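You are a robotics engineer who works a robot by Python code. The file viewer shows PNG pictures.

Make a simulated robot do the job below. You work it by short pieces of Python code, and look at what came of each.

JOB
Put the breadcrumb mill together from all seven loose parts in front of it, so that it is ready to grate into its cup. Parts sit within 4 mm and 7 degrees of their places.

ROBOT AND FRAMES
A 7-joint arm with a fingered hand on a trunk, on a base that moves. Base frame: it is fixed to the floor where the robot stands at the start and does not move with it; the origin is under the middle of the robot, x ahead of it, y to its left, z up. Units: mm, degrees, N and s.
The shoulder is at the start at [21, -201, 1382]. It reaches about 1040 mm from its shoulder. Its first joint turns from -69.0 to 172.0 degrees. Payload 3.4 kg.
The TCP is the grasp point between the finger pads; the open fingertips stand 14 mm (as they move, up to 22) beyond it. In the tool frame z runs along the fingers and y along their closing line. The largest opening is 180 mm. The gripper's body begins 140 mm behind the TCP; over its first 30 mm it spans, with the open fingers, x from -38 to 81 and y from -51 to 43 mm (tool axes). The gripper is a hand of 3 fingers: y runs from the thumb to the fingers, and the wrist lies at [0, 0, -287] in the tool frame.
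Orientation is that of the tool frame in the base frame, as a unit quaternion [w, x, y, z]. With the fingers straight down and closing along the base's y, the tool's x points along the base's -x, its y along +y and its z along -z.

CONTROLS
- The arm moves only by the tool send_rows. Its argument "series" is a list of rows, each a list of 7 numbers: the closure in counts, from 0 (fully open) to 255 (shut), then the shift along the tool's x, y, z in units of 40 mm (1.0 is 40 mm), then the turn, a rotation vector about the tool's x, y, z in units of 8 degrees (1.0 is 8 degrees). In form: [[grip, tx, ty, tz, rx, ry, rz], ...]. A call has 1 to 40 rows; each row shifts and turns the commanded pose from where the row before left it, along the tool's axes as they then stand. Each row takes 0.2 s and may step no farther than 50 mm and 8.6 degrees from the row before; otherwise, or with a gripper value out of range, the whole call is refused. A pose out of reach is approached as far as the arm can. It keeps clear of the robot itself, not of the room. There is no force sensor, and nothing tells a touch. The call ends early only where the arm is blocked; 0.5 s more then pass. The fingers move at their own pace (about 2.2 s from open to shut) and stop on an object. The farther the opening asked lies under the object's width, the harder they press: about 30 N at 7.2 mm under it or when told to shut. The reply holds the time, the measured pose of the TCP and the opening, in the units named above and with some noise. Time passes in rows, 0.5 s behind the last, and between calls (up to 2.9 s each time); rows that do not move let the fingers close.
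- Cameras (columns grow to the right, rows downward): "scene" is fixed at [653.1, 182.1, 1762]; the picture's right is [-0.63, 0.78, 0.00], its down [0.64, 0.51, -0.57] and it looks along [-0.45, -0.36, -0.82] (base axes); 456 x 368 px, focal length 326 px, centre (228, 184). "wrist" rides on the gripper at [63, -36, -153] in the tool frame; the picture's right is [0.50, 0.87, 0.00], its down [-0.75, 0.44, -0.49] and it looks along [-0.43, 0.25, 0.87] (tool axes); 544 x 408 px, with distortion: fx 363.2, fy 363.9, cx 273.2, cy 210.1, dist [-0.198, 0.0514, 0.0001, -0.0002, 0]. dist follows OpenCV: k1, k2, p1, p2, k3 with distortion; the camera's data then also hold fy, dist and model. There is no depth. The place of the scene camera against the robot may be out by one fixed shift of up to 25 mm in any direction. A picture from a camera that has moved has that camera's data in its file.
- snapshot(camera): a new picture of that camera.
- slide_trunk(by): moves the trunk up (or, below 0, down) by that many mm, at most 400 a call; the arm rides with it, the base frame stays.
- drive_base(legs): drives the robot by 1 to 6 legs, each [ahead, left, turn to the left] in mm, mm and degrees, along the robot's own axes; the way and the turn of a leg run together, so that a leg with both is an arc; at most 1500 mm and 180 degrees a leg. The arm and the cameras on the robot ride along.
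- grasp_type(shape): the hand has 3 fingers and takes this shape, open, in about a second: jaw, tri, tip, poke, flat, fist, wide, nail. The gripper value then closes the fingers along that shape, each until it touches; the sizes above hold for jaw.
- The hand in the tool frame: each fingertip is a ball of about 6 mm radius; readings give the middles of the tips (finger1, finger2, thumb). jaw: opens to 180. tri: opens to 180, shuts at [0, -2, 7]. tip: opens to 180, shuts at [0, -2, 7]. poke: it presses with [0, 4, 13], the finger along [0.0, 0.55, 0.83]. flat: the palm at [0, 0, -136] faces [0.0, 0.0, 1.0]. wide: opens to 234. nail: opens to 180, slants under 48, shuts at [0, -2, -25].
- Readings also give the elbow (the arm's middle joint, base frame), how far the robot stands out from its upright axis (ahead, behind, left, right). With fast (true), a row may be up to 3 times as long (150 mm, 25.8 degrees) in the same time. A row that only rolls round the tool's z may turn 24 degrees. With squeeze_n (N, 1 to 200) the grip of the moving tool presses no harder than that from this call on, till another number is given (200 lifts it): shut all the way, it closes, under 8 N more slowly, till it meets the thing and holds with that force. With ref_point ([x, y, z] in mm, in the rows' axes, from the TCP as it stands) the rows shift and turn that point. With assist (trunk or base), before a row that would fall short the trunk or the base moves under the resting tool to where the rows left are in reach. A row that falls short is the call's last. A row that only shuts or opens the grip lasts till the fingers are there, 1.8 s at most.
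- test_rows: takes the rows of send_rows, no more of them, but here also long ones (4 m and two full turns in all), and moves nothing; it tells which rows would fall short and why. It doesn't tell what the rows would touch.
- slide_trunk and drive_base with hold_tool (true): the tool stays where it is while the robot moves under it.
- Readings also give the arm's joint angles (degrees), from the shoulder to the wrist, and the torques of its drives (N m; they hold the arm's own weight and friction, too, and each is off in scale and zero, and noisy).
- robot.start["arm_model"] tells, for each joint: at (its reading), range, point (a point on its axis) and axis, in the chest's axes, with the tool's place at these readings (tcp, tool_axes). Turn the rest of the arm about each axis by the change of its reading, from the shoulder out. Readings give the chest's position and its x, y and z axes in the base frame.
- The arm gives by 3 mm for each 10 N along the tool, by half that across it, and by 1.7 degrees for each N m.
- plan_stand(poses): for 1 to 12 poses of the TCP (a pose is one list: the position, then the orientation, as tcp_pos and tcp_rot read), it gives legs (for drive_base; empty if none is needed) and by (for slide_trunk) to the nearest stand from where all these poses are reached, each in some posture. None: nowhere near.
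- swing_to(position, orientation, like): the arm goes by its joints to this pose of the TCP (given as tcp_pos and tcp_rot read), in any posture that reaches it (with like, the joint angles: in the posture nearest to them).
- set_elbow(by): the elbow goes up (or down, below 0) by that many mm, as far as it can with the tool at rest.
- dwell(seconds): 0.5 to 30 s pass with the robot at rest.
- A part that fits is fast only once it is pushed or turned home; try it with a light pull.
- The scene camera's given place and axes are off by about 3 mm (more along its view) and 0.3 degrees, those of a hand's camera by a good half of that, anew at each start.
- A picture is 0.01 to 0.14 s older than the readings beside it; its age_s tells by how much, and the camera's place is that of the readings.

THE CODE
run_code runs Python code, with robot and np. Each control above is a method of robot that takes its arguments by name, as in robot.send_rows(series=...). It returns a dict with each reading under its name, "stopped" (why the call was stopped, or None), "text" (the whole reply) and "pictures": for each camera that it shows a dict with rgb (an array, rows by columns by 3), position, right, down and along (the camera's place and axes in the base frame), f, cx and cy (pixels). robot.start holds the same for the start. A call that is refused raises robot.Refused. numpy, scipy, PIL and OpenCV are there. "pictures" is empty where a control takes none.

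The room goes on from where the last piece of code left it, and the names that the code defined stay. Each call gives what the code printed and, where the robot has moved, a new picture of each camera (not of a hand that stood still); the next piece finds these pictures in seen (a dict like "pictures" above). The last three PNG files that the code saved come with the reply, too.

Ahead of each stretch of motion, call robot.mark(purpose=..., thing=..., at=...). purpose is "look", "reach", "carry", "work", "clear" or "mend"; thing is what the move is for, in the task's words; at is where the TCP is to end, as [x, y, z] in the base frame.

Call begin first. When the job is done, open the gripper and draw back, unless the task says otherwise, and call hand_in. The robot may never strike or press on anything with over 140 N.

Request:
begin()

```text
The code runs in /workdir/runs/start0.
time: 0.0
tcp_pos: [228.0, -472.4, 1307.6]
tcp_rot: [0.0, 0.0, 1.0, 0.001]
width: 179.9
shape: jaw
fingertips: [[83.0, 47.6, 7.4], [-83.1, 48.7, 6.7], [0.2, -96.1, 7.6]]
joint angles: [45.6, 129.2, -34.4, 116.3, -58.8, 93.2, 91.3]
joint torques: [-0.7, 11.84, 9.15, -4.14, 0.71, 0.09, 0.01]
elbow: [-123.2, -511.2, 1560.5]
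trunk travel left (down, up): [-487.0, 55.0]
robot x, y, heading: [2.1, 0.0, 0.0]
stands out: [321.0, 258.0, 241.0, 611.0]
chest position: [1.4, -8.5, 1381.3]
chest axes: [[1.0, 0.0, -0.002], [0.0, 1.0, 0.0059], [0.002, -0.0059, 1.0]]
at 0 s; pictures: scene, wrist
```

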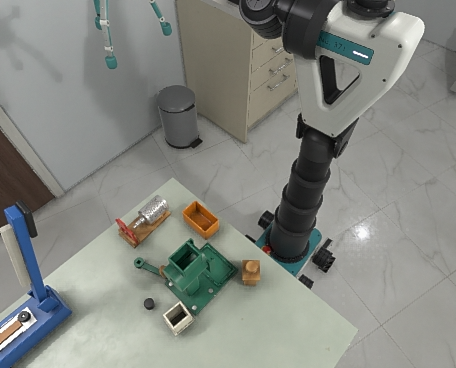

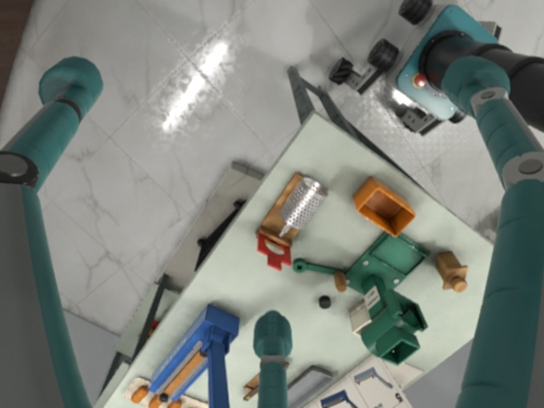

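```python
import numpy as np, cv2, json
from PIL import Image
st=robot.start
print(st.keys())
for k,v in st.items():
    if k not in('pictures',): print(k, v)
for c,p in st['pictures'].items():
    print(c,{k:(v if k!='rgb' else v.shape) for k,v in p.items()})
def crop(rgb,x0,y0,x1,y1,s,name):
    im=Image.fromarray(rgb[y0:y1,x0:x1]).resize(((x1-x0)*s,(y1-y0)*s),Image.BICUBIC); im.save(name)
crop(st['pictures']['scene']['rgb'],100,170,290,350,6,'a.png')
crop(st['pictures']['wrist']['rgb'],235,155,490,400,4,'b.png')
```

```text
dict_keys(['stopped', 'text', 'time', 'tcp_pos', 'tcp_rot', 'width', 'shape', 'fingertips', 'joint angles', 'joint torques', 'elbow', 'trunk travel left (down, up)', 'robot x, y, heading', 'stands out', 'chest position', 'chest axes', 'pictures', 'arm_model'])
stopped None
text time: 0.0
tcp_pos: [228.0, -472.4, 1307.6]
tcp_rot: [0.0, 0.0, 1.0, 0.001]
width: 179.9
shape: jaw
fingertips: [[83.0, 47.6, 7.4], [-83.1, 48.7, 6.7], [0.2, -96.1, 7.6]]
joint angles: [45.6, 129.2, -34.4, 116.3, -58.8, 93.2, 91.3]
joint torques: [-0.7, 11.84, 9.15, -4.14, 0.71, 0.09, 0.01]
elbow: [-123.2, -511.2, 1560.5]
trunk travel left (down, up): [-487.0, 55.0]
robot x, y, heading: [2.1, 0.0, 0.0]
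stands out: [321.0, 258.0, 241.0, 611.0]
chest position: [1.4, -8.5, 1381.3]
chest axes: [[1.0, 0.0, -0.002], [0.0, 1.0, 0.0059], [0.002, -0.0059, 1.0]]
time 0.0
tcp_pos [228.0, -472.4, 1307.6]
tcp_rot [0.0, 0.0, 1.0, 0.001]
width 179.9
shape jaw
fingertips [[83.0, 47.6, 7.4], [-83.1, 48.7, 6.7], [0.2, -96.1, 7.6]]
joint angles [45.6, 129.2, -34.4, 116.3, -58.8, 93.2, 91.3]
joint torques [-0.7, 11.84, 9.15, -4.14, 0.71, 0.09, 0.01]
elbow [-123.2, -511.2, 1560.5]
trunk travel left (down, up) [-487.0, 55.0]
robot x, y, heading [2.1, 0.0, 0.0]
stands out [321.0, 258.0, 241.0, 611.0]
chest position [1.4, -8.5, 1381.3]
chest axes [[1.0, 0.0, -0.002], [0.0, 1.0, 0.0059], [0.002, -0.0059, 1.0]]
arm_model {'at': [45.63, 129.17, -34.43, 116.31, -58.8, 93.23, 91.31], 'range': [[-66.0, 170.0], [-23.0, 147.0], [-147.0, 147.0], [2.0, 144.0], [-164.0, 164.0], [-115.0, 115.0], [-172.0, 172.0]], 'point': [[19.7, -117.9, 1.3], [19.7, -192.9, 1.7], [-32.5, -282.1, 53.2], [-125.5, -501.6, 182.5], [-12.4, -526.2, 206.1], [227.1, -454.1, 219.4], [227.2, -454.7, 164.4]], 'axis': [[0.0, -1.0, 0.0059], [-0.6991, -0.0042, -0.715], [-0.4516, -0.7727, 0.4461], [-0.062, 0.526, 0.8482], [0.998, 0.0239, 0.0581], [-0.0233, 0.9997, -0.0108], [0.0021, -0.0108, -0.9999]], 'slides': [False, False, False, False, False, False, False], 'tcp': [227.7, -457.2, -67.8], 'tool_axes': [[-1.0, -0.0005, -0.0021], [-0.0005, 0.9999, -0.0108], [0.0021, -0.0108, -0.9999]]}
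scene {'position': array([ 653.1,  182.1, 1762. ]), 'right': array([-0.6253,  0.7804,  0.    ]), 'down': array([ 0.6391,  0.5122, -0.5737]), 'along': array([-0.4477, -0.3588, -0.8191]), 'f': 325.7, 'cx': 228.0, 'cy': 184.0, 'age_s': 0.038, 'rgb': (368, 456, 3)}
wrist {'position': array([ 165.8, -509.7, 1460.4]), 'right': array([-0.501 ,  0.8655,  0.001 ]), 'down': array([0.7533, 0.4355, 0.4929]), 'along': array([ 0.4261,  0.2477, -0.8701]), 'f': 363.2, 'cx': 273.2, 'cy': 210.1, 'fy': 363.9, 'dist': array([-1.98e-01,  5.14e-02,  1.00e-04, -2.00e-04,  0.00e+00]), 'model': 'radial', 'age_s': 0.054, 'rgb': (408, 544, 3)}
at 0 s; pictures: a.png, b.png
```

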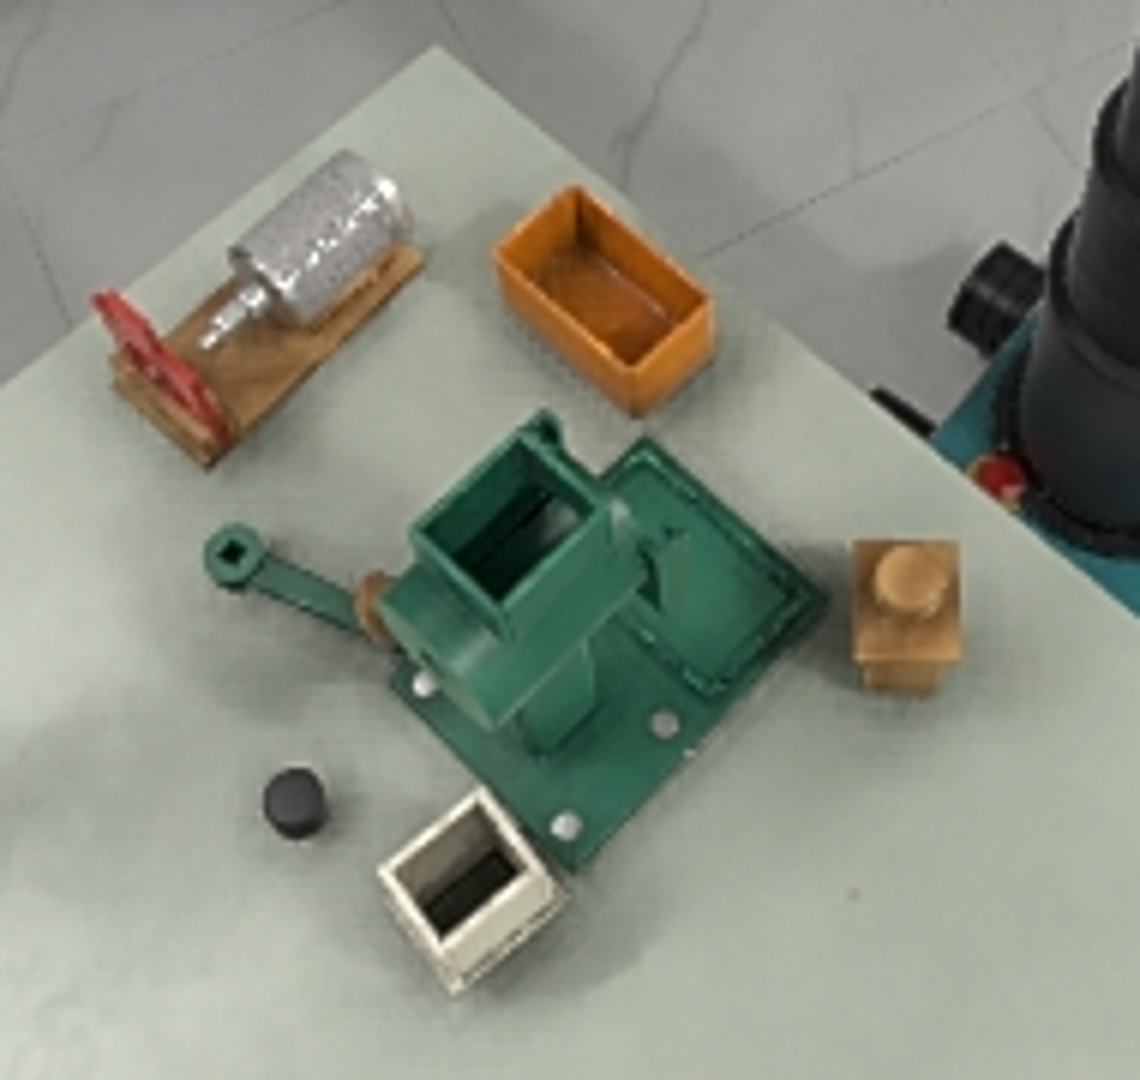

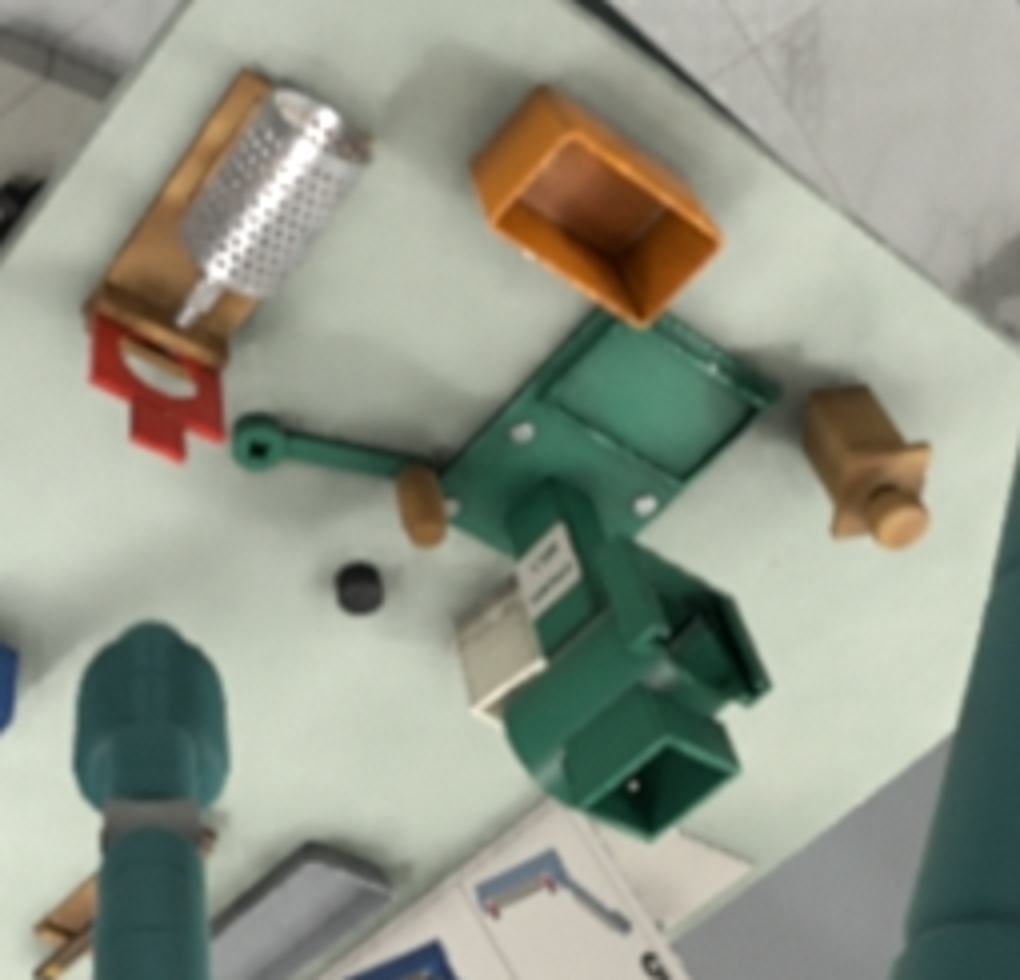

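```python
from scipy.spatial.transform import Rotation as Rot
np.set_printoptions(precision=1,suppress=True,linewidth=160)
def Kd(p):
    K=np.array([[p['f'],0,p['cx']],[0,p.get('fy',p['f']),p['cy']],[0,0,1.]])
    return K,np.array(p.get('dist',np.zeros(5)),float)
def camR(p):
    M=np.array([p['right'],p['down'],p['along']],float).T
    U,S,Vt=np.linalg.svd(M); return U@Vt
def ray(p,u,v):
    K,d=Kd(p)
    xy=cv2.undistortPointsIter(np.array([[[u,v]]],float),K,d,None,None,(cv2.TERM_CRITERIA_COUNT|cv2.TERM_CRITERIA_EPS,50,1e-9))[0,0]
    r=camR(p)@np.array([xy[0],xy[1],1]); return np.array(p['position'],float),r/np.linalg.norm(r)
def proj(p,P):
    P=np.atleast_2d(np.array(P,float)); K,d=Kd(p)
    Q=(P-np.array(p['position']))@camR(p)
    x=Q[:,0]/Q[:,2];y=Q[:,1]/Q[:,2];r2=x*x+y*y
    k=1+d[0]*r2+d[1]*r2*r2+d[4]*r2**3
    xd=x*k+2*d[2]*x*y+d[3]*(r2+2*x*x); yd=y*k+d[2]*(r2+2*y*y)+2*d[3]*x*y
    return np.stack([K[0,0]*xd+K[0,2],K[1,1]*yd+K[1,2]],1)
def onz(p,u,v,z):
    o,r=ray(p,u,v); return o+r*(z-o[2])/r[2]
def tri(obs):
    A=np.zeros((3,3));b=np.zeros(3);rs=[]
    for p,u,v in obs:
        o,r=ray(p,u,v);M=np.eye(3)-np.outer(r,r);A+=M;b+=M@o;rs.append((o,r))
    X=np.linalg.solve(A,b)
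    return X,[round(float(np.linalg.norm(np.cross(X-o,r))),1) for o,r in rs]
S0=st['pictures']['scene'];W0=st['pictures']['wrist']
def sa(x,y): return (S0,100+(x+.5)/6-.5,170+(y+.5)/6-.5)
def wb(x,y): return (W0,235+(x+.5)/4-.5,155+(y+.5)/4-.5)
pairs={'crankhole':((232,552),(258,449)),'nut top':((295,797),(361,594)),'pusher top':((912,577),(900,523)),
'cup1':((575,187),(574,133)),'cup2':((712,297),(720,242)),'cup3':((632,372),(642,323)),'cup4':((497,257),(494,224)),
'bolt':((665,723),(645,505)),'bolt2':((425,684),(450,508)),'shaft tip':((203,347),(182,323)),
'base corner':((828,600),(780,395)),'chute1':((520,432),(667,736)),'chute2':((612,500),(738,768)),'chute3':((508,610),(652,838)),'chute4':((412,530),(580,803)),
'board':((425,260),(0,0)),'gate top':((97,298),(131,440))}
for k,(a,b) in pairs.items():
    print(k,*tri([sa(*a),wb(*b)]))
print(tri([(S0,172.5,177.5),(W0,315,112)]))
crop(W0['rgb'],90,290,430,408,3,'a.png')
crop(S0['rgb'],0,0,456,368,3,'b.png')
```

```text
crankhole [ 538.7 -233.7  880.6] [1.2, 1.2]
nut top [ 597.9 -128.8  878.4] [1.1, 1.1]
pusher top [375.9  35.6 954.5] [1.8, 1.8]
cup1 [ 304.4 -224.9  921.1] [0.4, 0.4]
cup2 [ 311.2 -131.5  920.4] [2.5, 2.5]
cup3 [ 364.5 -135.2  918.9] [1.0, 1.0]
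cup4 [ 358.  -228.   919.8] [0.1, 0.1]
bolt [471.8 -24.9 873.8] [0.5, 0.5]
bolt2 [ 525.7 -120.5  875. ] [1.2, 1.2]
shaft tip [ 479.1 -313.6  902.8] [0.6, 0.6]
base corner [380.   -3.9 869.1] [1.6, 1.6]
chute1 [ 461.6  -94.3 1070.5] [0.4, 0.4]
chute2 [ 461.9  -49.3 1070.5] [1.5, 1.5]
chute3 [ 516.8  -50.8 1069.6] [0.9, 0.9]
chute4 [ 514.6  -98.4 1069. ] [1.6, 1.6]
board [ 377.7 -392.1  773.7] [73.6, 73.6]
gate top [ 504.7 -328.   972.4] [3.4, 3.4]
(array([ 260.8, -374.2,  866.9]), [0.1, 0.1])
at 0 s; pictures: a.png, b.png
```

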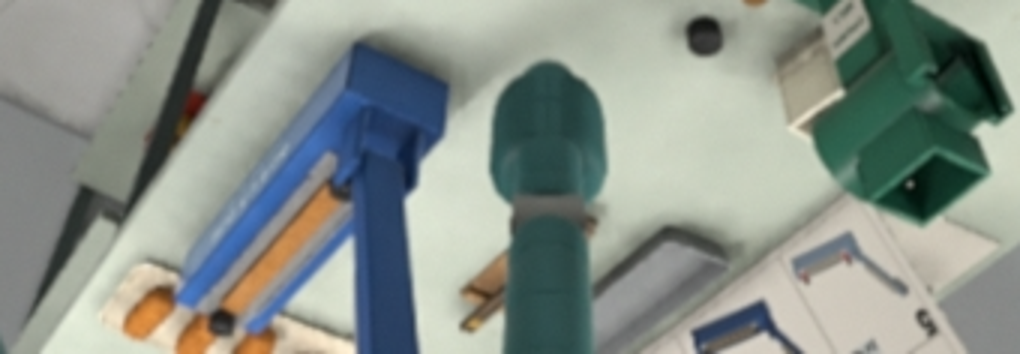

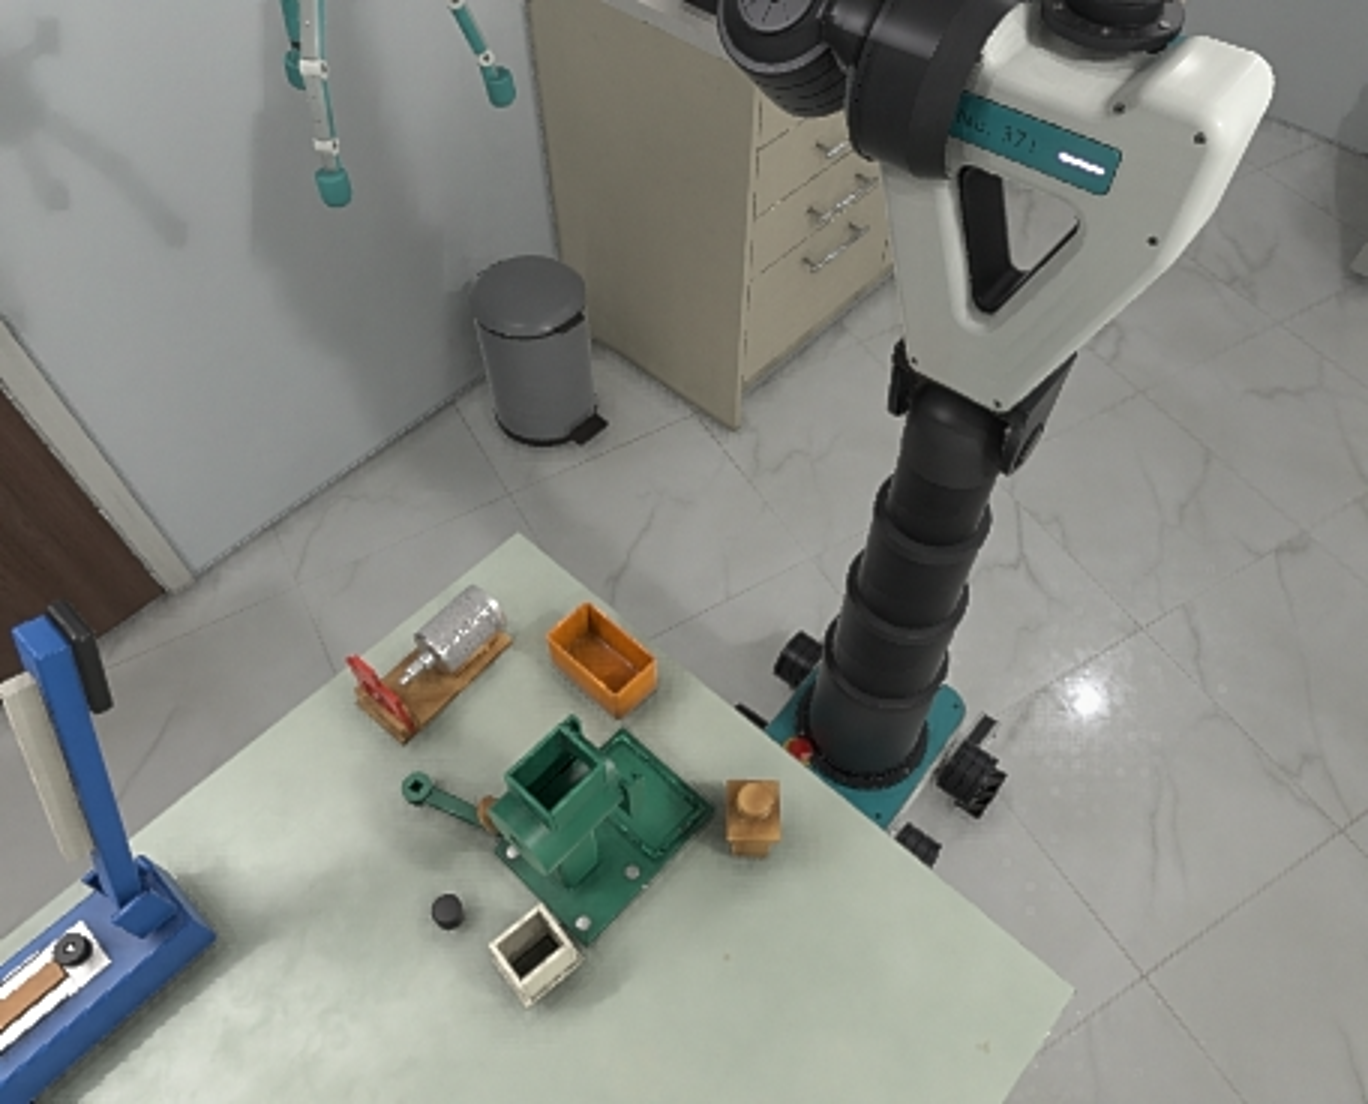

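```python
def snap(cam,n=6):
    ps=[robot.snapshot(camera=cam) for i in range(n)]
    pp=[r['pictures'][cam] for r in ps]
    p=dict(pp[-1]); p['rgb']=np.mean([q['rgb'].astype(float) for q in pp],0).round().astype(np.uint8)
    for k in('position','right','down','along'): p[k]=np.mean([q[k] for q in pp],0)
    return p,ps
S1,rs=snap('scene',8); W1,rw=snap('wrist',8)
print(rw[-1]['text'])
print([r['pictures']['wrist']['position'] for r in rw])
def crop(rgb,x0,y0,x1,y1,s,name,gam=1.0,sharp=0):
    a=rgb[y0:y1,x0:x1].astype(np.float32)/255
    a=cv2.resize(a,None,fx=s,fy=s,interpolation=cv2.INTER_CUBIC)
    if sharp: a=a+sharp*(a-cv2.GaussianBlur(a,(0,0),s*1.0))
    a=np.clip(a,0,1)**gam
    Image.fromarray((a*255).astype(np.uint8)).save(name)
crop(S1['rgb'],110,185,270,345,7,'a.png',0.75,0.8)
crop(W1['rgb'],330,220,480,375,7,'b.png',0.7,0.8)
crop(W1['rgb'],245,165,365,315,7,'c.png',0.8,0.8)
```

```text
taken
[array([ 165.8, -509.7, 1460.4]), array([ 165.8, -509.7, 1460.4]), array([ 165.8, -509.7, 1460.4]), array([ 165.8, -509.7, 1460.4]), array([ 165.8, -509.7, 1460.4]), array([ 165.8, -509.7, 1460.4]), array([ 165.8, -509.7, 1460.4]), array([ 165.8, -509.7, 1460.4])]
at 0 s; pictures: a.png, b.png, c.png
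```

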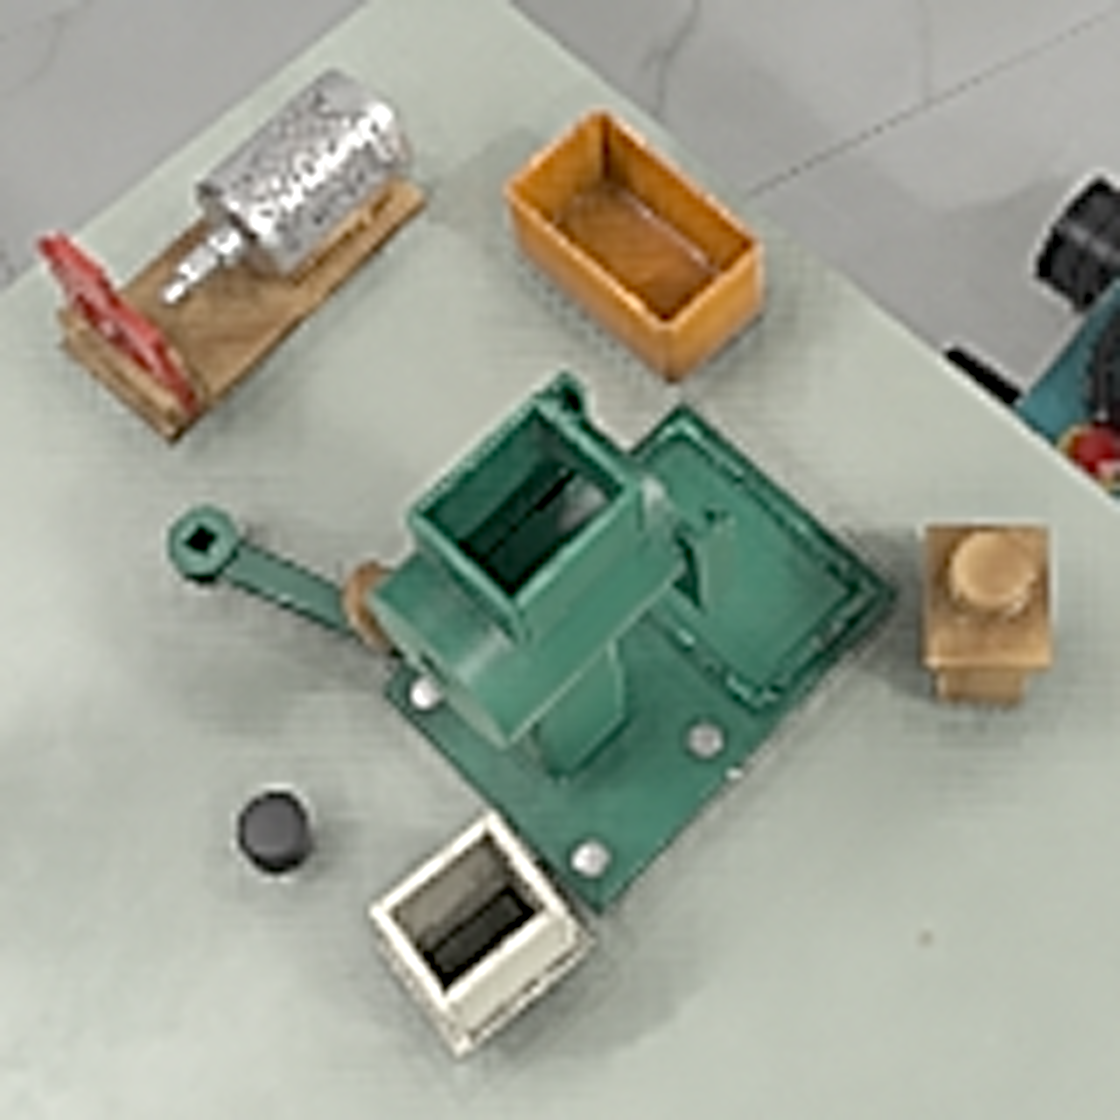

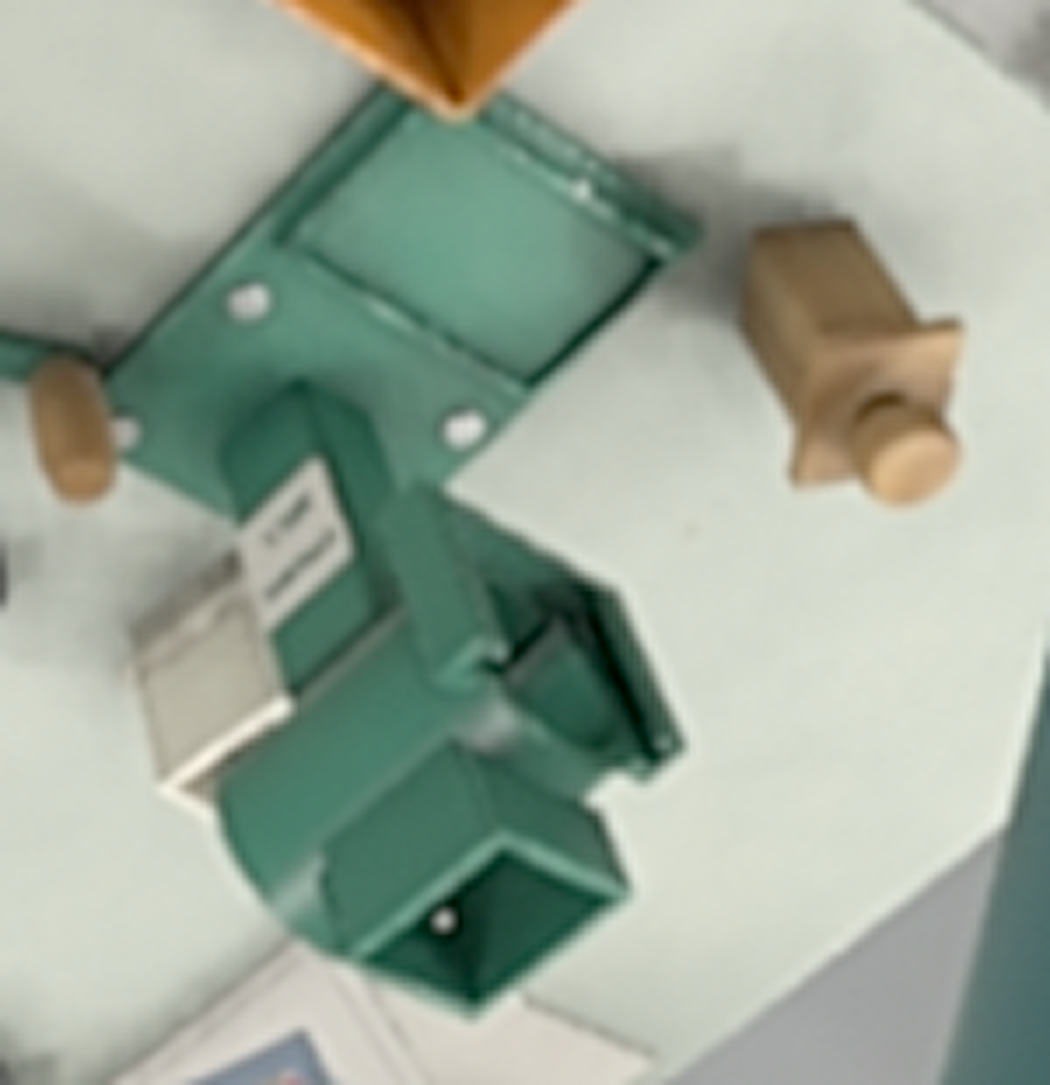

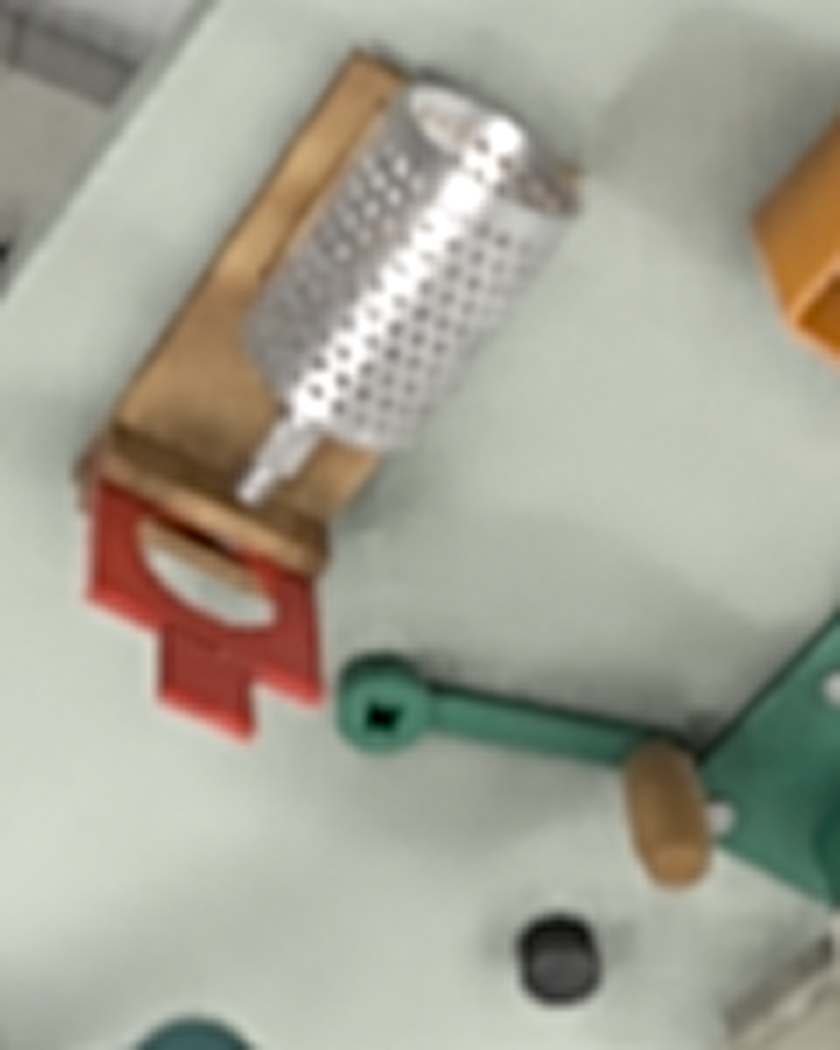

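```python
def q2R(q): return Rot.from_quat([q[1],q[2],q[3],q[0]]).as_matrix()
def R2q(R):
    x,y,z,w=Rot.from_matrix(R).as_quat(); return [w,x,y,z]
R0=q2R(st['tcp_rot']);P0=np.array(st['tcp_pos'])
tips=P0+np.array(st['fingertips'])@R0.T
print(tips, proj(S1,tips), proj(W1,tips))
from PIL import ImageDraw
def view(p,x0,y0,x1,y1,s,name,pts=None,lines=None,gam=0.8,sharp=0.6,grid=0):
    crop(p['rgb'],x0,y0,x1,y1,s,name,gam,sharp)
    im=Image.open(name);d=ImageDraw.Draw(im)
    f=lambda uv:((uv[0]-x0+.5)*s-.5,(uv[1]-y0+.5)*s-.5)
    if pts is not None:
        for uv in proj(p,pts):
            x,y=f(uv);d.line([x-5,y,x+5,y],fill=(255,0,255));d.line([x,y-5,x,y+5],fill=(255,0,255))
    if lines is not None:
        for L in lines:
            d.line([f(uv) for uv in proj(p,L)],fill=(255,255,0))
    im.save(name)
view(S1,80,0,190,80,10,'a.png',tips)
view(W1,0,0,544,408,2,'b.png',tips)
```

```text
[[ 145.  -424.8 1300.3]
 [ 311.1 -423.7 1301. ]
 [ 227.8 -568.5 1299.8]] [[166.3  37.4]
 [115.3  68.9]
 [103.8  32. ]] [[458.1  82.7]
 [275.6 320.1]
 [ 91.6  81.5]]
at 0 s; pictures: a.png, b.png
```

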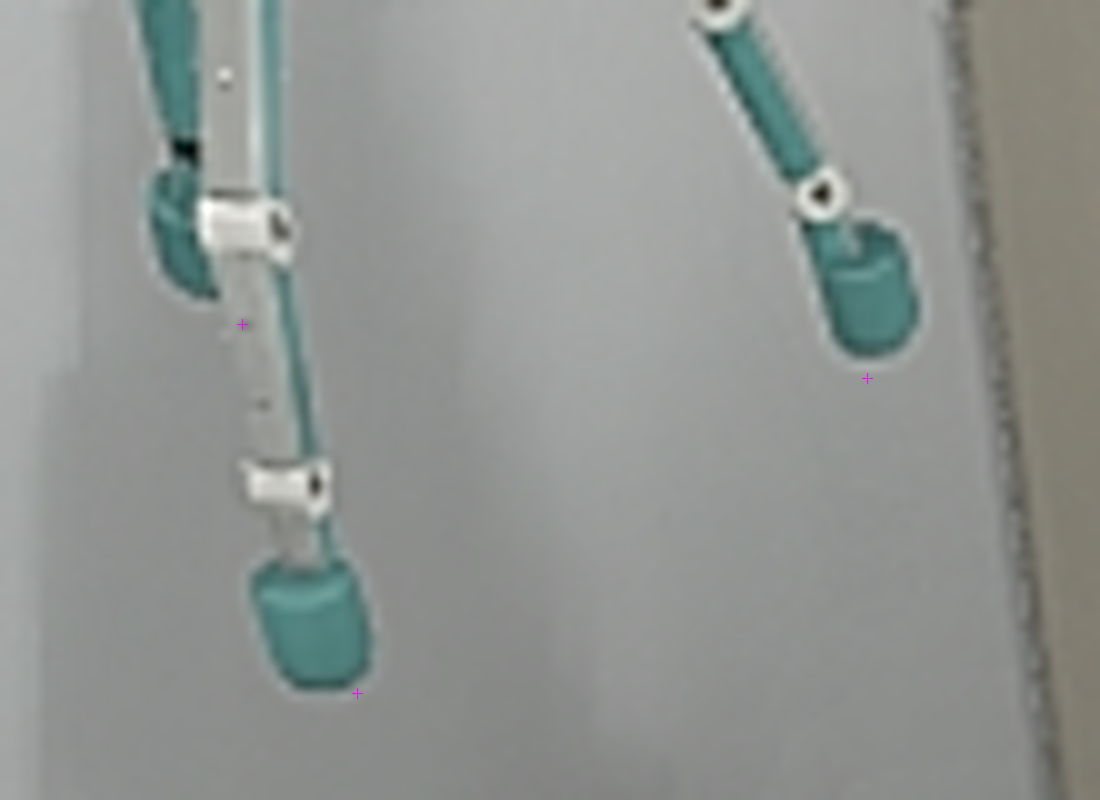

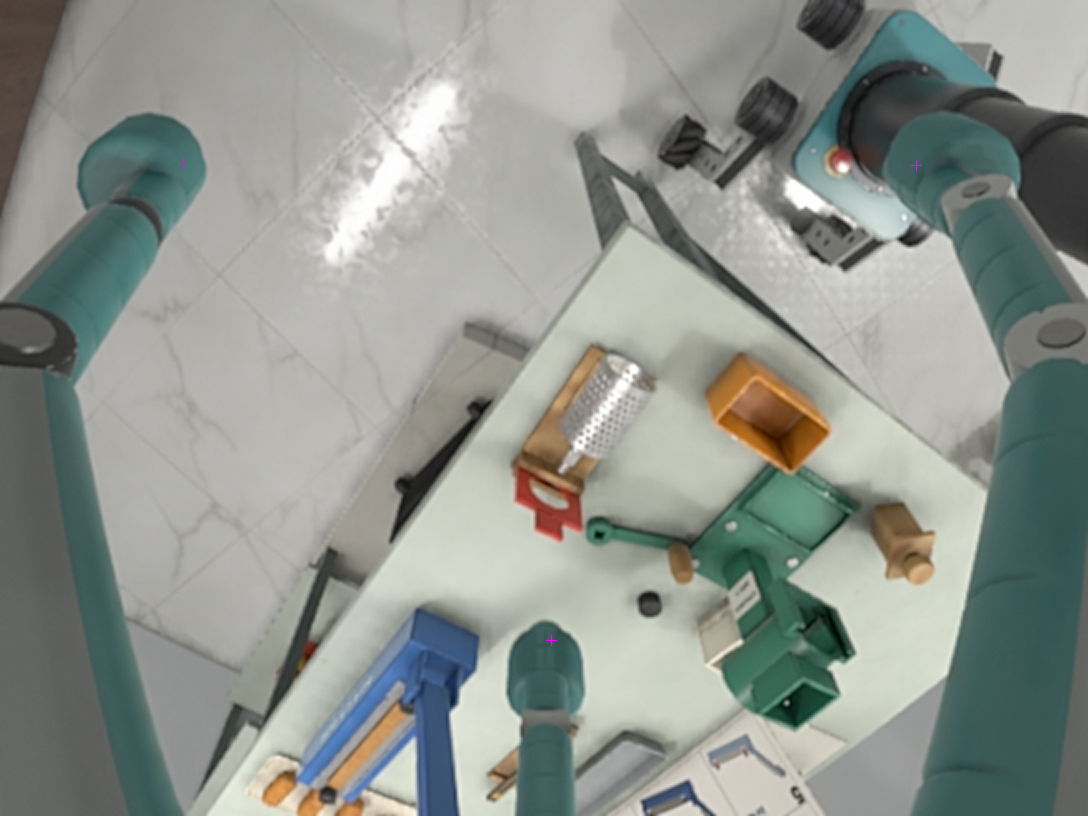

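```python
from scipy.spatial.transform import Slerp
def Rx(a): return Rot.from_euler('x',a,degrees=True).as_matrix()
def Ry(a): return Rot.from_euler('y',a,degrees=True).as_matrix()
def Rz(a): return Rot.from_euler('z',a,degrees=True).as_matrix()
def Rp(a,yaw=0,roll=0):
    # tool z ahead (+x), pitched down by a, thumb on top; yaw about base z; roll about tool z
    c,s=np.cos(np.radians(a)),np.sin(np.radians(a))
    return Rz(yaw)@np.array([[0,-1,0],[-s,0,-c],[c,0,-s]]).T@Rz(roll)
CMD={'P':np.array(st['tcp_pos'],float),'R':q2R(st['tcp_rot']),'g':0}
def mkrows(way,P=None,R=None,g=None):
    # way: list of dict(P,R,g,v(mm/row),w(deg/row))
    P=CMD['P'].copy() if P is None else np.array(P,float);R=CMD['R'].copy() if R is None else R;g=CMD['g'] if g is None else g
    rows=[];poses=[]
    for w in way:
        P1=np.array(w.get('P',P),float);R1=w.get('R',R);g1=w.get('g',g)
        rv=Rot.from_matrix(R.T@R1).as_rotvec()
        n=w.get('n') or max(1,int(np.ceil(max(np.linalg.norm(P1-P)/w.get('v',40),np.degrees(np.linalg.norm(rv))/w.get('w',7.5))-1e-6)))
        Pa,Ra=P.copy(),R.copy()
        for i in range(1,n+1):
            Pn=Pa+(P1-Pa)*i/n;Rn=Ra@Rot.from_rotvec(rv*i/n).as_matrix()
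            gi=g1 if not w.get('ramp') else g+(g1-g)*i/n
            rows.append([float(gi)]+list(R.T@(Pn-P)/40)+list(np.degrees(Rot.from_matrix(R.T@Rn).as_rotvec())/8))
            P,R=Pn,Rn;poses.append((P,R,gi))
        g=g1
    return [[float(x) for x in r] for r in rows],poses
LOG=[]
def report(r):
    P=np.array(r['tcp_pos']);R=q2R(r['tcp_rot'])
    print('t',r['time'],'stopped',r['stopped'],'| tcp',P,'err',P-CMD['P'],'roterr',np.degrees(Rot.from_matrix(R@CMD['R'].T).as_rotvec()).round(2),'w',r['width'])
    print(' tips',r['fingertips'],'\n q',r['joint angles'],'tau',r['joint torques'],'elbow',r['elbow'],'base',r['robot x, y, heading'],'chest',r['chest position'])
def go(way,**kw):
    global last
    rows,poses=mkrows(way)
    for i in range(0,len(rows),40):
        r=robot.send_rows(series=rows[i:i+40],**kw)
        CMD['P'],CMD['R'],CMD['g']=poses[min(i+39,len(rows)-1)]
        last=r;LOG.append(r)
        if r['stopped']:
            print(r['text']);break
    report(r);return r
def test(way,**k):
    rows,_=mkrows(way,**k)
    return robot.test_rows(series=rows)['text']
for uv in[(358,330),(172.5,177.5),(0,313),(334,367)]: print('table',onz(S1,*uv,866))
for uv in[(246,143),(298,90),(180,147),(65,195)]: print('floor',onz(S1,*uv,0))
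print(test([dict(P=[290,-330,1050],R=Rp(50)),dict(P=[330,-313,935],R=Rp(20)),dict(P=[380,-313,905],R=Rp(20)),dict(P=[370,-313,1010]),dict(P=[310,-73,1010]),dict(P=[430,-73,1010])]))
```

```text
table [311.1 333.9 866. ]
table [ 260.5 -374.8  866. ]
table [ 861.4 -419.2  866. ]
table [423.8 325.7 866. ]
floor [-674.5 -714.7   -0. ]
floor [-1413.8  -731.6     0. ]
floor [ -347.6 -1061.2     0. ]
floor [  415.3 -1356.2    -0. ]
would fall short: row 7, 8, 9, 10, 11, 12, 13, 14, 15, 16, 17 (row 7: joint 4 at its end (1 is at the shoulder); short by 19.0 mm and 6.0 degrees; another posture of the arm reaches the last pose; with assist the robot looks for a place from which the rows are in reach)
fingertips at the last pose, as now bent (base frame): [[420.0, -155.0, 962.0], [420.0, 11.0, 962.0], [469.0, -72.0, 1098.0]]
at 0 s; pictures: scene, wrist
```

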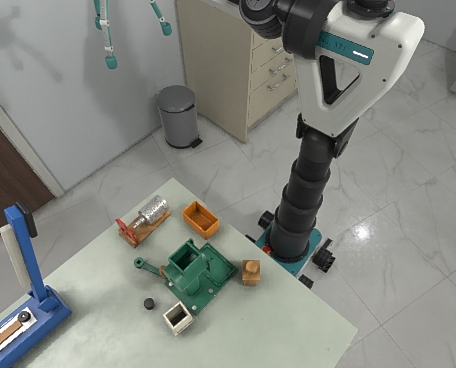

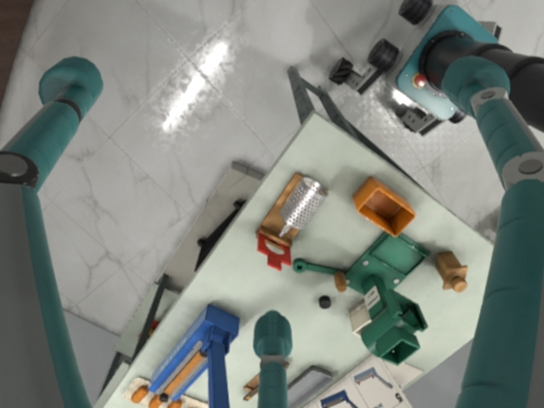

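```python
AM=st['arm_model'];q_at=np.array(AM['at']);AP=np.array(AM['point']);AX=np.array(AM['axis']);AX/=np.linalg.norm(AX,axis=1)[:,None]
RNG=np.array(AM['range']);T0=np.array(AM['tcp']);TR0=np.array(AM['tool_axes']).T
def fk(q,chest=None,CR=None):
    R=np.eye(3);t=np.zeros(3);pts=[];axs=[]
    for i in range(7):
        pts.append(R@AP[i]+t);axs.append(R@AX[i])
        Ri=Rot.from_rotvec(AX[i]*np.radians(q[i]-q_at[i])).as_matrix()
        t=t+R@(AP[i]-Ri@AP[i]);R=R@Ri
    P=R@T0+t;Rt=R@TR0;pts=np.array(pts);axs=np.array(axs)
    if chest is not None:
        P=chest+CR@P;Rt=CR@Rt;pts=chest+pts@CR.T;axs=axs@CR.T
    return P,Rt,pts,axs
def ik(P,R,q0,chest,CR,it=150):
    q=np.array(q0,float);mid=RNG.mean(1);hw=(RNG[:,1]-RNG[:,0])/2
    for k in range(it):
        p,r,pts,axs=fk(q,chest,CR)
        e=np.r_[(P-p)/300,Rot.from_matrix(R@r.T).as_rotvec()]
        J=np.vstack([np.cross(axs,p-pts).T/300,axs.T])
        Jp=J.T@np.linalg.inv(J@J.T+1e-4*np.eye(6))
        z=-((q-mid)/hw)**5*0.1
        dq=Jp@e+(np.eye(7)-Jp@J)@z*(k<it-15)
        dq*=min(1,0.2/np.abs(dq).max()) if np.abs(dq).max()>0 else 1
        q=np.clip(q+np.degrees(dq),RNG[:,0],RNG[:,1])
    p,r,pts,axs=fk(q,chest,CR)
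    return q,np.linalg.norm(P-p),np.degrees(np.linalg.norm(Rot.from_matrix(R@r.T).as_rotvec())),pts
def chain(poses,base,dz=0,q0=None):
    CR=Rz(base[2]);chest=np.array([base[0],base[1],0])+CR@np.array([0,-8.5,1381.3+dz])
    q=q_at.copy() if q0 is None else np.array(q0,float)
    for P,R in poses:
        q,e,er,pts=ik(np.array(P,float),R,q,chest,CR,80)
        print(np.array(P),'q',q.round(),'err %.0f %.0f'%(e,er),'elbow',pts[3].round(),'wrist',pts[5].round())
Y=-4.2
ps=[([290,-330,1020],Rp(40,Y)),([330,-305,925],Rp(20,Y)),([380,-308,905],Rp(20,Y)),([370,-313,1010],Rp(20,Y)),([310,-62,1010],Rp(20,Y)),([440,-72,1010],Rp(20,Y)),([450,-72,1010],Rp(0,Y)),([505,-318,960],Rp(90,Y)),([445,-72,1160],Rp(90,Y)),([335,-180,915],Rp(90,Y))]
print(robot.plan_stand(poses=[list(P)+R2q(R) for P,R in ps])['text'])
for b in[(-150,0,0),(-130,80,0)]:
    print(b);chain(ps,b)
```

```text
legs: [[-75.0, 75.0, 0.0]]
by: 0.0
(-150, 0, 0)
[ 290 -330 1020] q [  24.   90.  -52.  142. -164.   57.   84.] err 6 1 elbow [-101. -586. 1369.] wrist [  70. -313. 1206.]
[ 330 -305  925] q [  -7.   71.  -39.  144. -164.   66.   90.] err 219 46 elbow [-124. -559. 1238.] wrist [  -2. -236. 1134.]
[ 380 -308  905] q [ -22.    4.   18.  107. -138.   21.  -34.] err 0 0 elbow [-245. -243. 1017.] wrist [ 111. -288. 1003.]
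[ 370 -313 1010] q [ -19.   -4.   28.  124. -142.   42.  -33.] err 0 0 elbow [-229. -191. 1010.] wrist [ 101. -293. 1108.]
[ 310  -62 1010] q [ -41.  -23.   -3.  131. -164.   22.  -41.] err 17 7 elbow [-337.  -51. 1094.] wrist [  24.  -64. 1095.]
[ 440  -72 1010] q [ -15.  -23.    8.  119. -164.   32.  -38.] err 30 7 elbow [-193.  -57. 1030.] wrist [ 159. -104. 1098.]
[ 450  -72 1010] q [ -8.   2. -24.  95. -97. -29. -83.] err 0 0 elbow [-158. -206.  998.] wrist [ 164.  -51. 1010.]
[ 505 -318  960] q [  64.   41.  -68.   78.   71.  -90. -143.] err 0 0 elbow [ 155. -431. 1260.] wrist [ 505. -318. 1247.]
[ 445  -72 1160] q [ 100.   29.  -93.   97.   99.  -90. -109.] err 0 0 elbow [ 216. -361. 1441.] wrist [ 445.  -72. 1447.]
[ 335 -180  915] q [  70.   49.  -96.  117.   69.  -78. -105.] err 0 0 elbow [ 129. -472. 1290.] wrist [ 335. -180. 1202.]
(-130, 80, 0)
[ 290 -330 1020] q [  74.  104. -103.  137. -161.   39.   74.] err 0 0 elbow [-171. -503. 1395.] wrist [  71. -314. 1205.]
[ 330 -305  925] q [  55.   84. -110.  144. -164.   72.  111.] err 249 53 elbow [ -61. -502. 1338.] wrist [  -8. -207. 1136.]
[ 380 -308  905] q [  39.   79.  -88.  136. -164.   65.  109.] err 228 49 elbow [ -45. -494. 1306.] wrist [  43. -207. 1106.]
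[ 370 -313 1010] q [  40.   90.  -80.  142. -164.   59.  105.] err 172 39 elbow [ -85. -506. 1364.] wrist [  50. -233. 1169.]
[ 310  -62 1010] q [  93.    2. -147.  137. -164.  115.  160.] err 23 4 elbow [ 276. -117. 1373.] wrist [  39.  -26. 1116.]
[ 440  -72 1010] q [ 102.   10. -147.  124. -164.   93.  152.] err 15 4 elbow [ 269. -170. 1437.] wrist [ 167.  -30. 1120.]
[ 450  -72 1010] q [  91.   -2. -147.  113. -164.  113.  163.] err 55 13 elbow [ 274.  -90. 1362.] wrist [ 147.   31. 1046.]
[ 505 -318  960] q [ 141.   19. -147.   97. -164.  -51.  171.] err 540 50 elbow [ 144. -230. 1652.] wrist [ 411.  -89. 1453.]
[ 445  -72 1160] q [ 152.  -11. -147.  104. -164.  -47.  172.] err 287 39 elbow [  89.  -31. 1701.] wrist [ 334.   88. 1464.]
[ 335 -180  915] q [ 133.    1. -147.  124. -164.  -11.  170.] err 351 34 elbow [ 188. -108. 1628.] wrist [ 252.    4. 1291.]
at 0 s; pictures: scene, wrist
```

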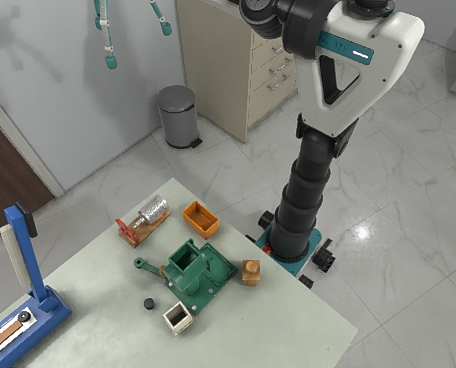

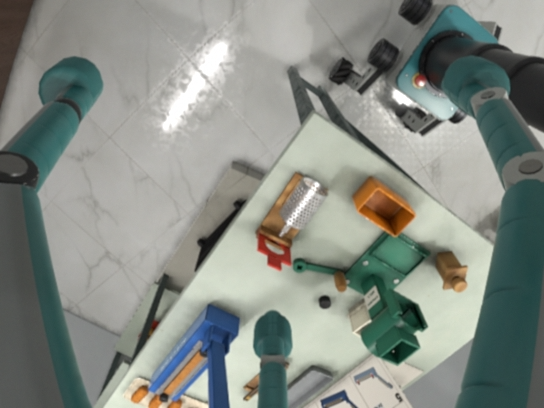

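```python
RD=np.diag([-1.,1,-1])
def Rd(yaw,lean=0): return Rz(Y)@Ry(-lean)@Rz(yaw)@RD   # yaw relative to the table/mill
# camera in tool frame
CAMP=R0.T@(W1['position']-P0);CAMR=R0.T@camR(W1)
print(CAMP,CAMR.round(3))
def vcam(P,R):
    p=dict(W1);M=R@CAMR
    p.update(position=np.array(P)+R@CAMP,right=M[:,0],down=M[:,1],along=M[:,2]);return p
things={'drum rear':[372,-305,903],'shaft':[479,-313,903],'mouth':[448,-71,1010],'gate':[505,-316,970],'crank':[538,-233,880],'nut':[598,-129,878],'cup':[335,-180,920]}
for P,R in[([360,-290,1060],Rd(30,10)),([380,-300,1000],Rd(30,10))]:
    c=vcam(P,R);print(c['position'],{k:proj(c,v)[0].round().tolist() for k,v in things.items()})
print(test([dict(P=[360,-290,1060],R=Rd(30,10)),dict(P=[365,-305,905]),dict(P=[360,-305,1010]),dict(P=[300,-60,1010]),dict(P=[410,-68,1010])]))
```

```text
[  62.2  -37.  -152.9] [[ 0.5 -0.8 -0.4]
 [ 0.9  0.4  0.2]
 [ 0.  -0.5  0.9]]
[ 294.2 -348.5 1204.4] {'drum rear': [281.0, 83.0], 'shaft': [184.0, 137.0], 'mouth': [335.0, 371.0], 'gate': [132.0, 181.0], 'crank': [199.0, 209.0], 'nut': [217.0, 283.0], 'cup': [390.0, 187.0]}
[ 314.2 -358.5 1144.4] {'drum rear': [302.0, 102.0], 'shaft': [182.0, 164.0], 'mouth': [359.0, 432.0], 'gate': [120.0, 223.0], 'crank': [201.0, 242.0], 'nut': [221.0, 318.0], 'cup': [429.0, 227.0]}
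every row is in reach
fingertips at the last pose, as now bent (base frame): [[317.0, -60.0, 986.0], [464.0, 13.0, 1011.0], [453.0, -153.0, 1011.0]]
at 0 s; pictures: scene, wrist
```

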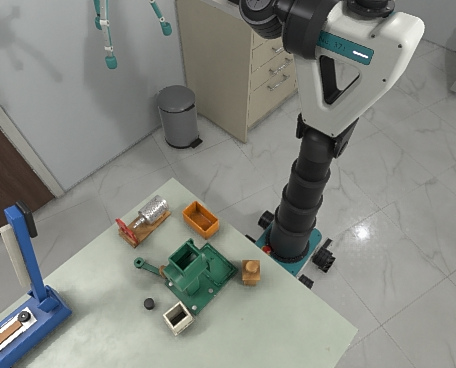

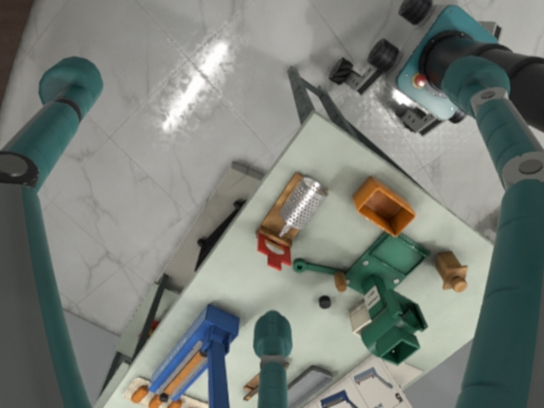

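```python
robot.mark(purpose="reach",thing="grating drum",at=[365,-305,905])
r=go([dict(P=[345,-295,1060],R=Rd(30,10))])
W2,_=snap('wrist',4);S2,_=snap('scene',4)
view(W2,0,0,544,408,2,'a.png')
```

```text
t 2.5 stopped None | tcp [ 343.9 -296.9 1058.4] err [-1.1 -1.9 -1.6] roterr [-0.1  0.1  0.1] w 179.9
 tips [[83.0, 47.6, 7.4], [-83.1, 48.7, 6.7], [0.2, -96.1, 7.6]] 
 q [24.3, 77.8, -24.6, 134.3, -106.1, 92.0, 112.3] tau [9.12, 13.33, 8.47, 2.0, 0.65, 0.06, 0.04] elbow [85.9, -575.4, 1307.7] base [2.2, 0.0, 0.0] chest [3.0, -6.5, 1382.3]
at 2 s; pictures: scene, wrist, a.png
```

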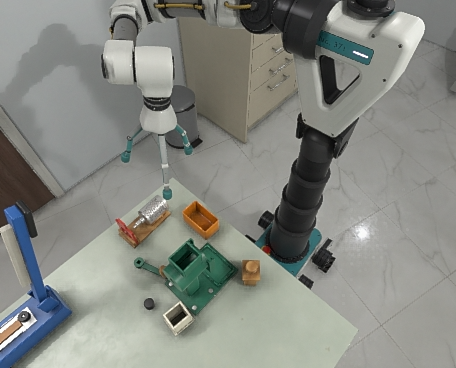

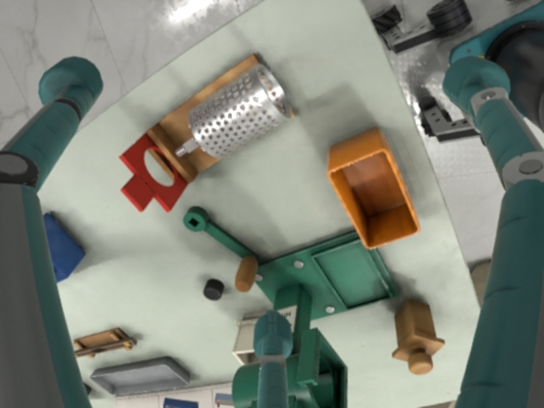

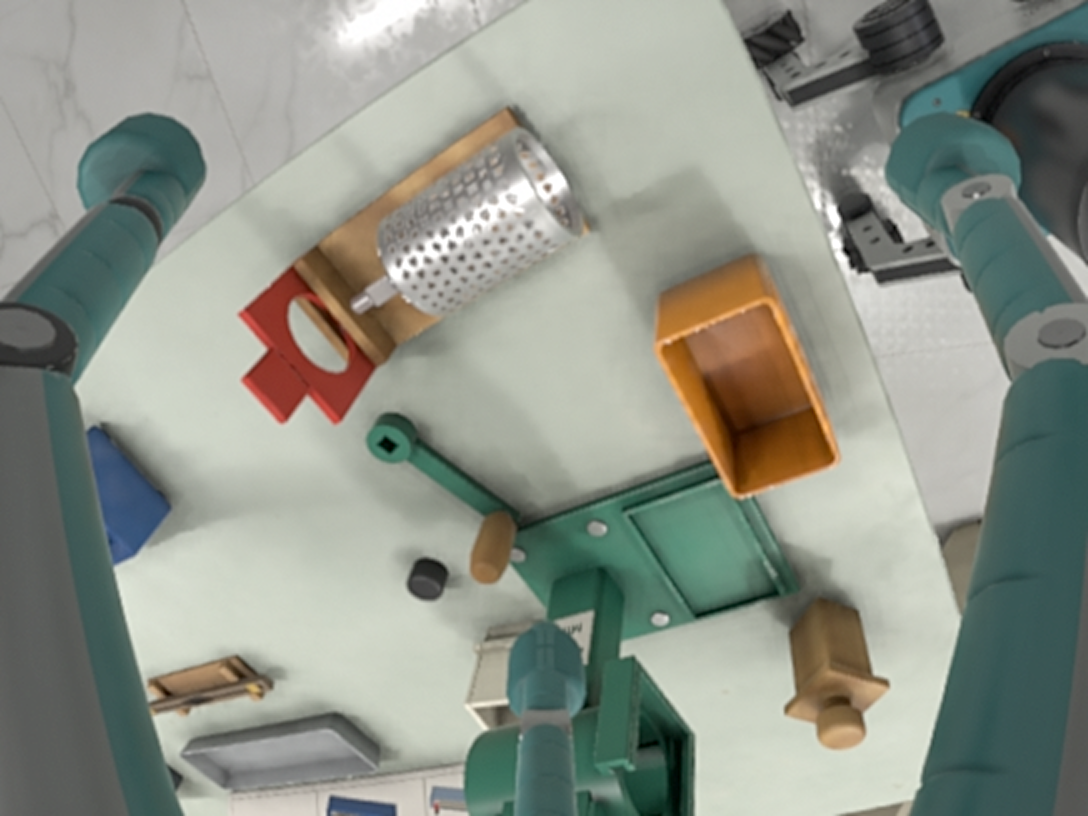

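```python
view(W2,110,40,310,220,6,'a.png')
view(W2,220,220,410,408,6,'b.png',gam=0.65)
view(S2,90,60,220,210,7,'c.png',pts=np.array(last['tcp_pos'])+np.array(last['fingertips'])@q2R(last['tcp_rot']).T)
```

```text
at 2 s; pictures: a.png, b.png, c.png
```

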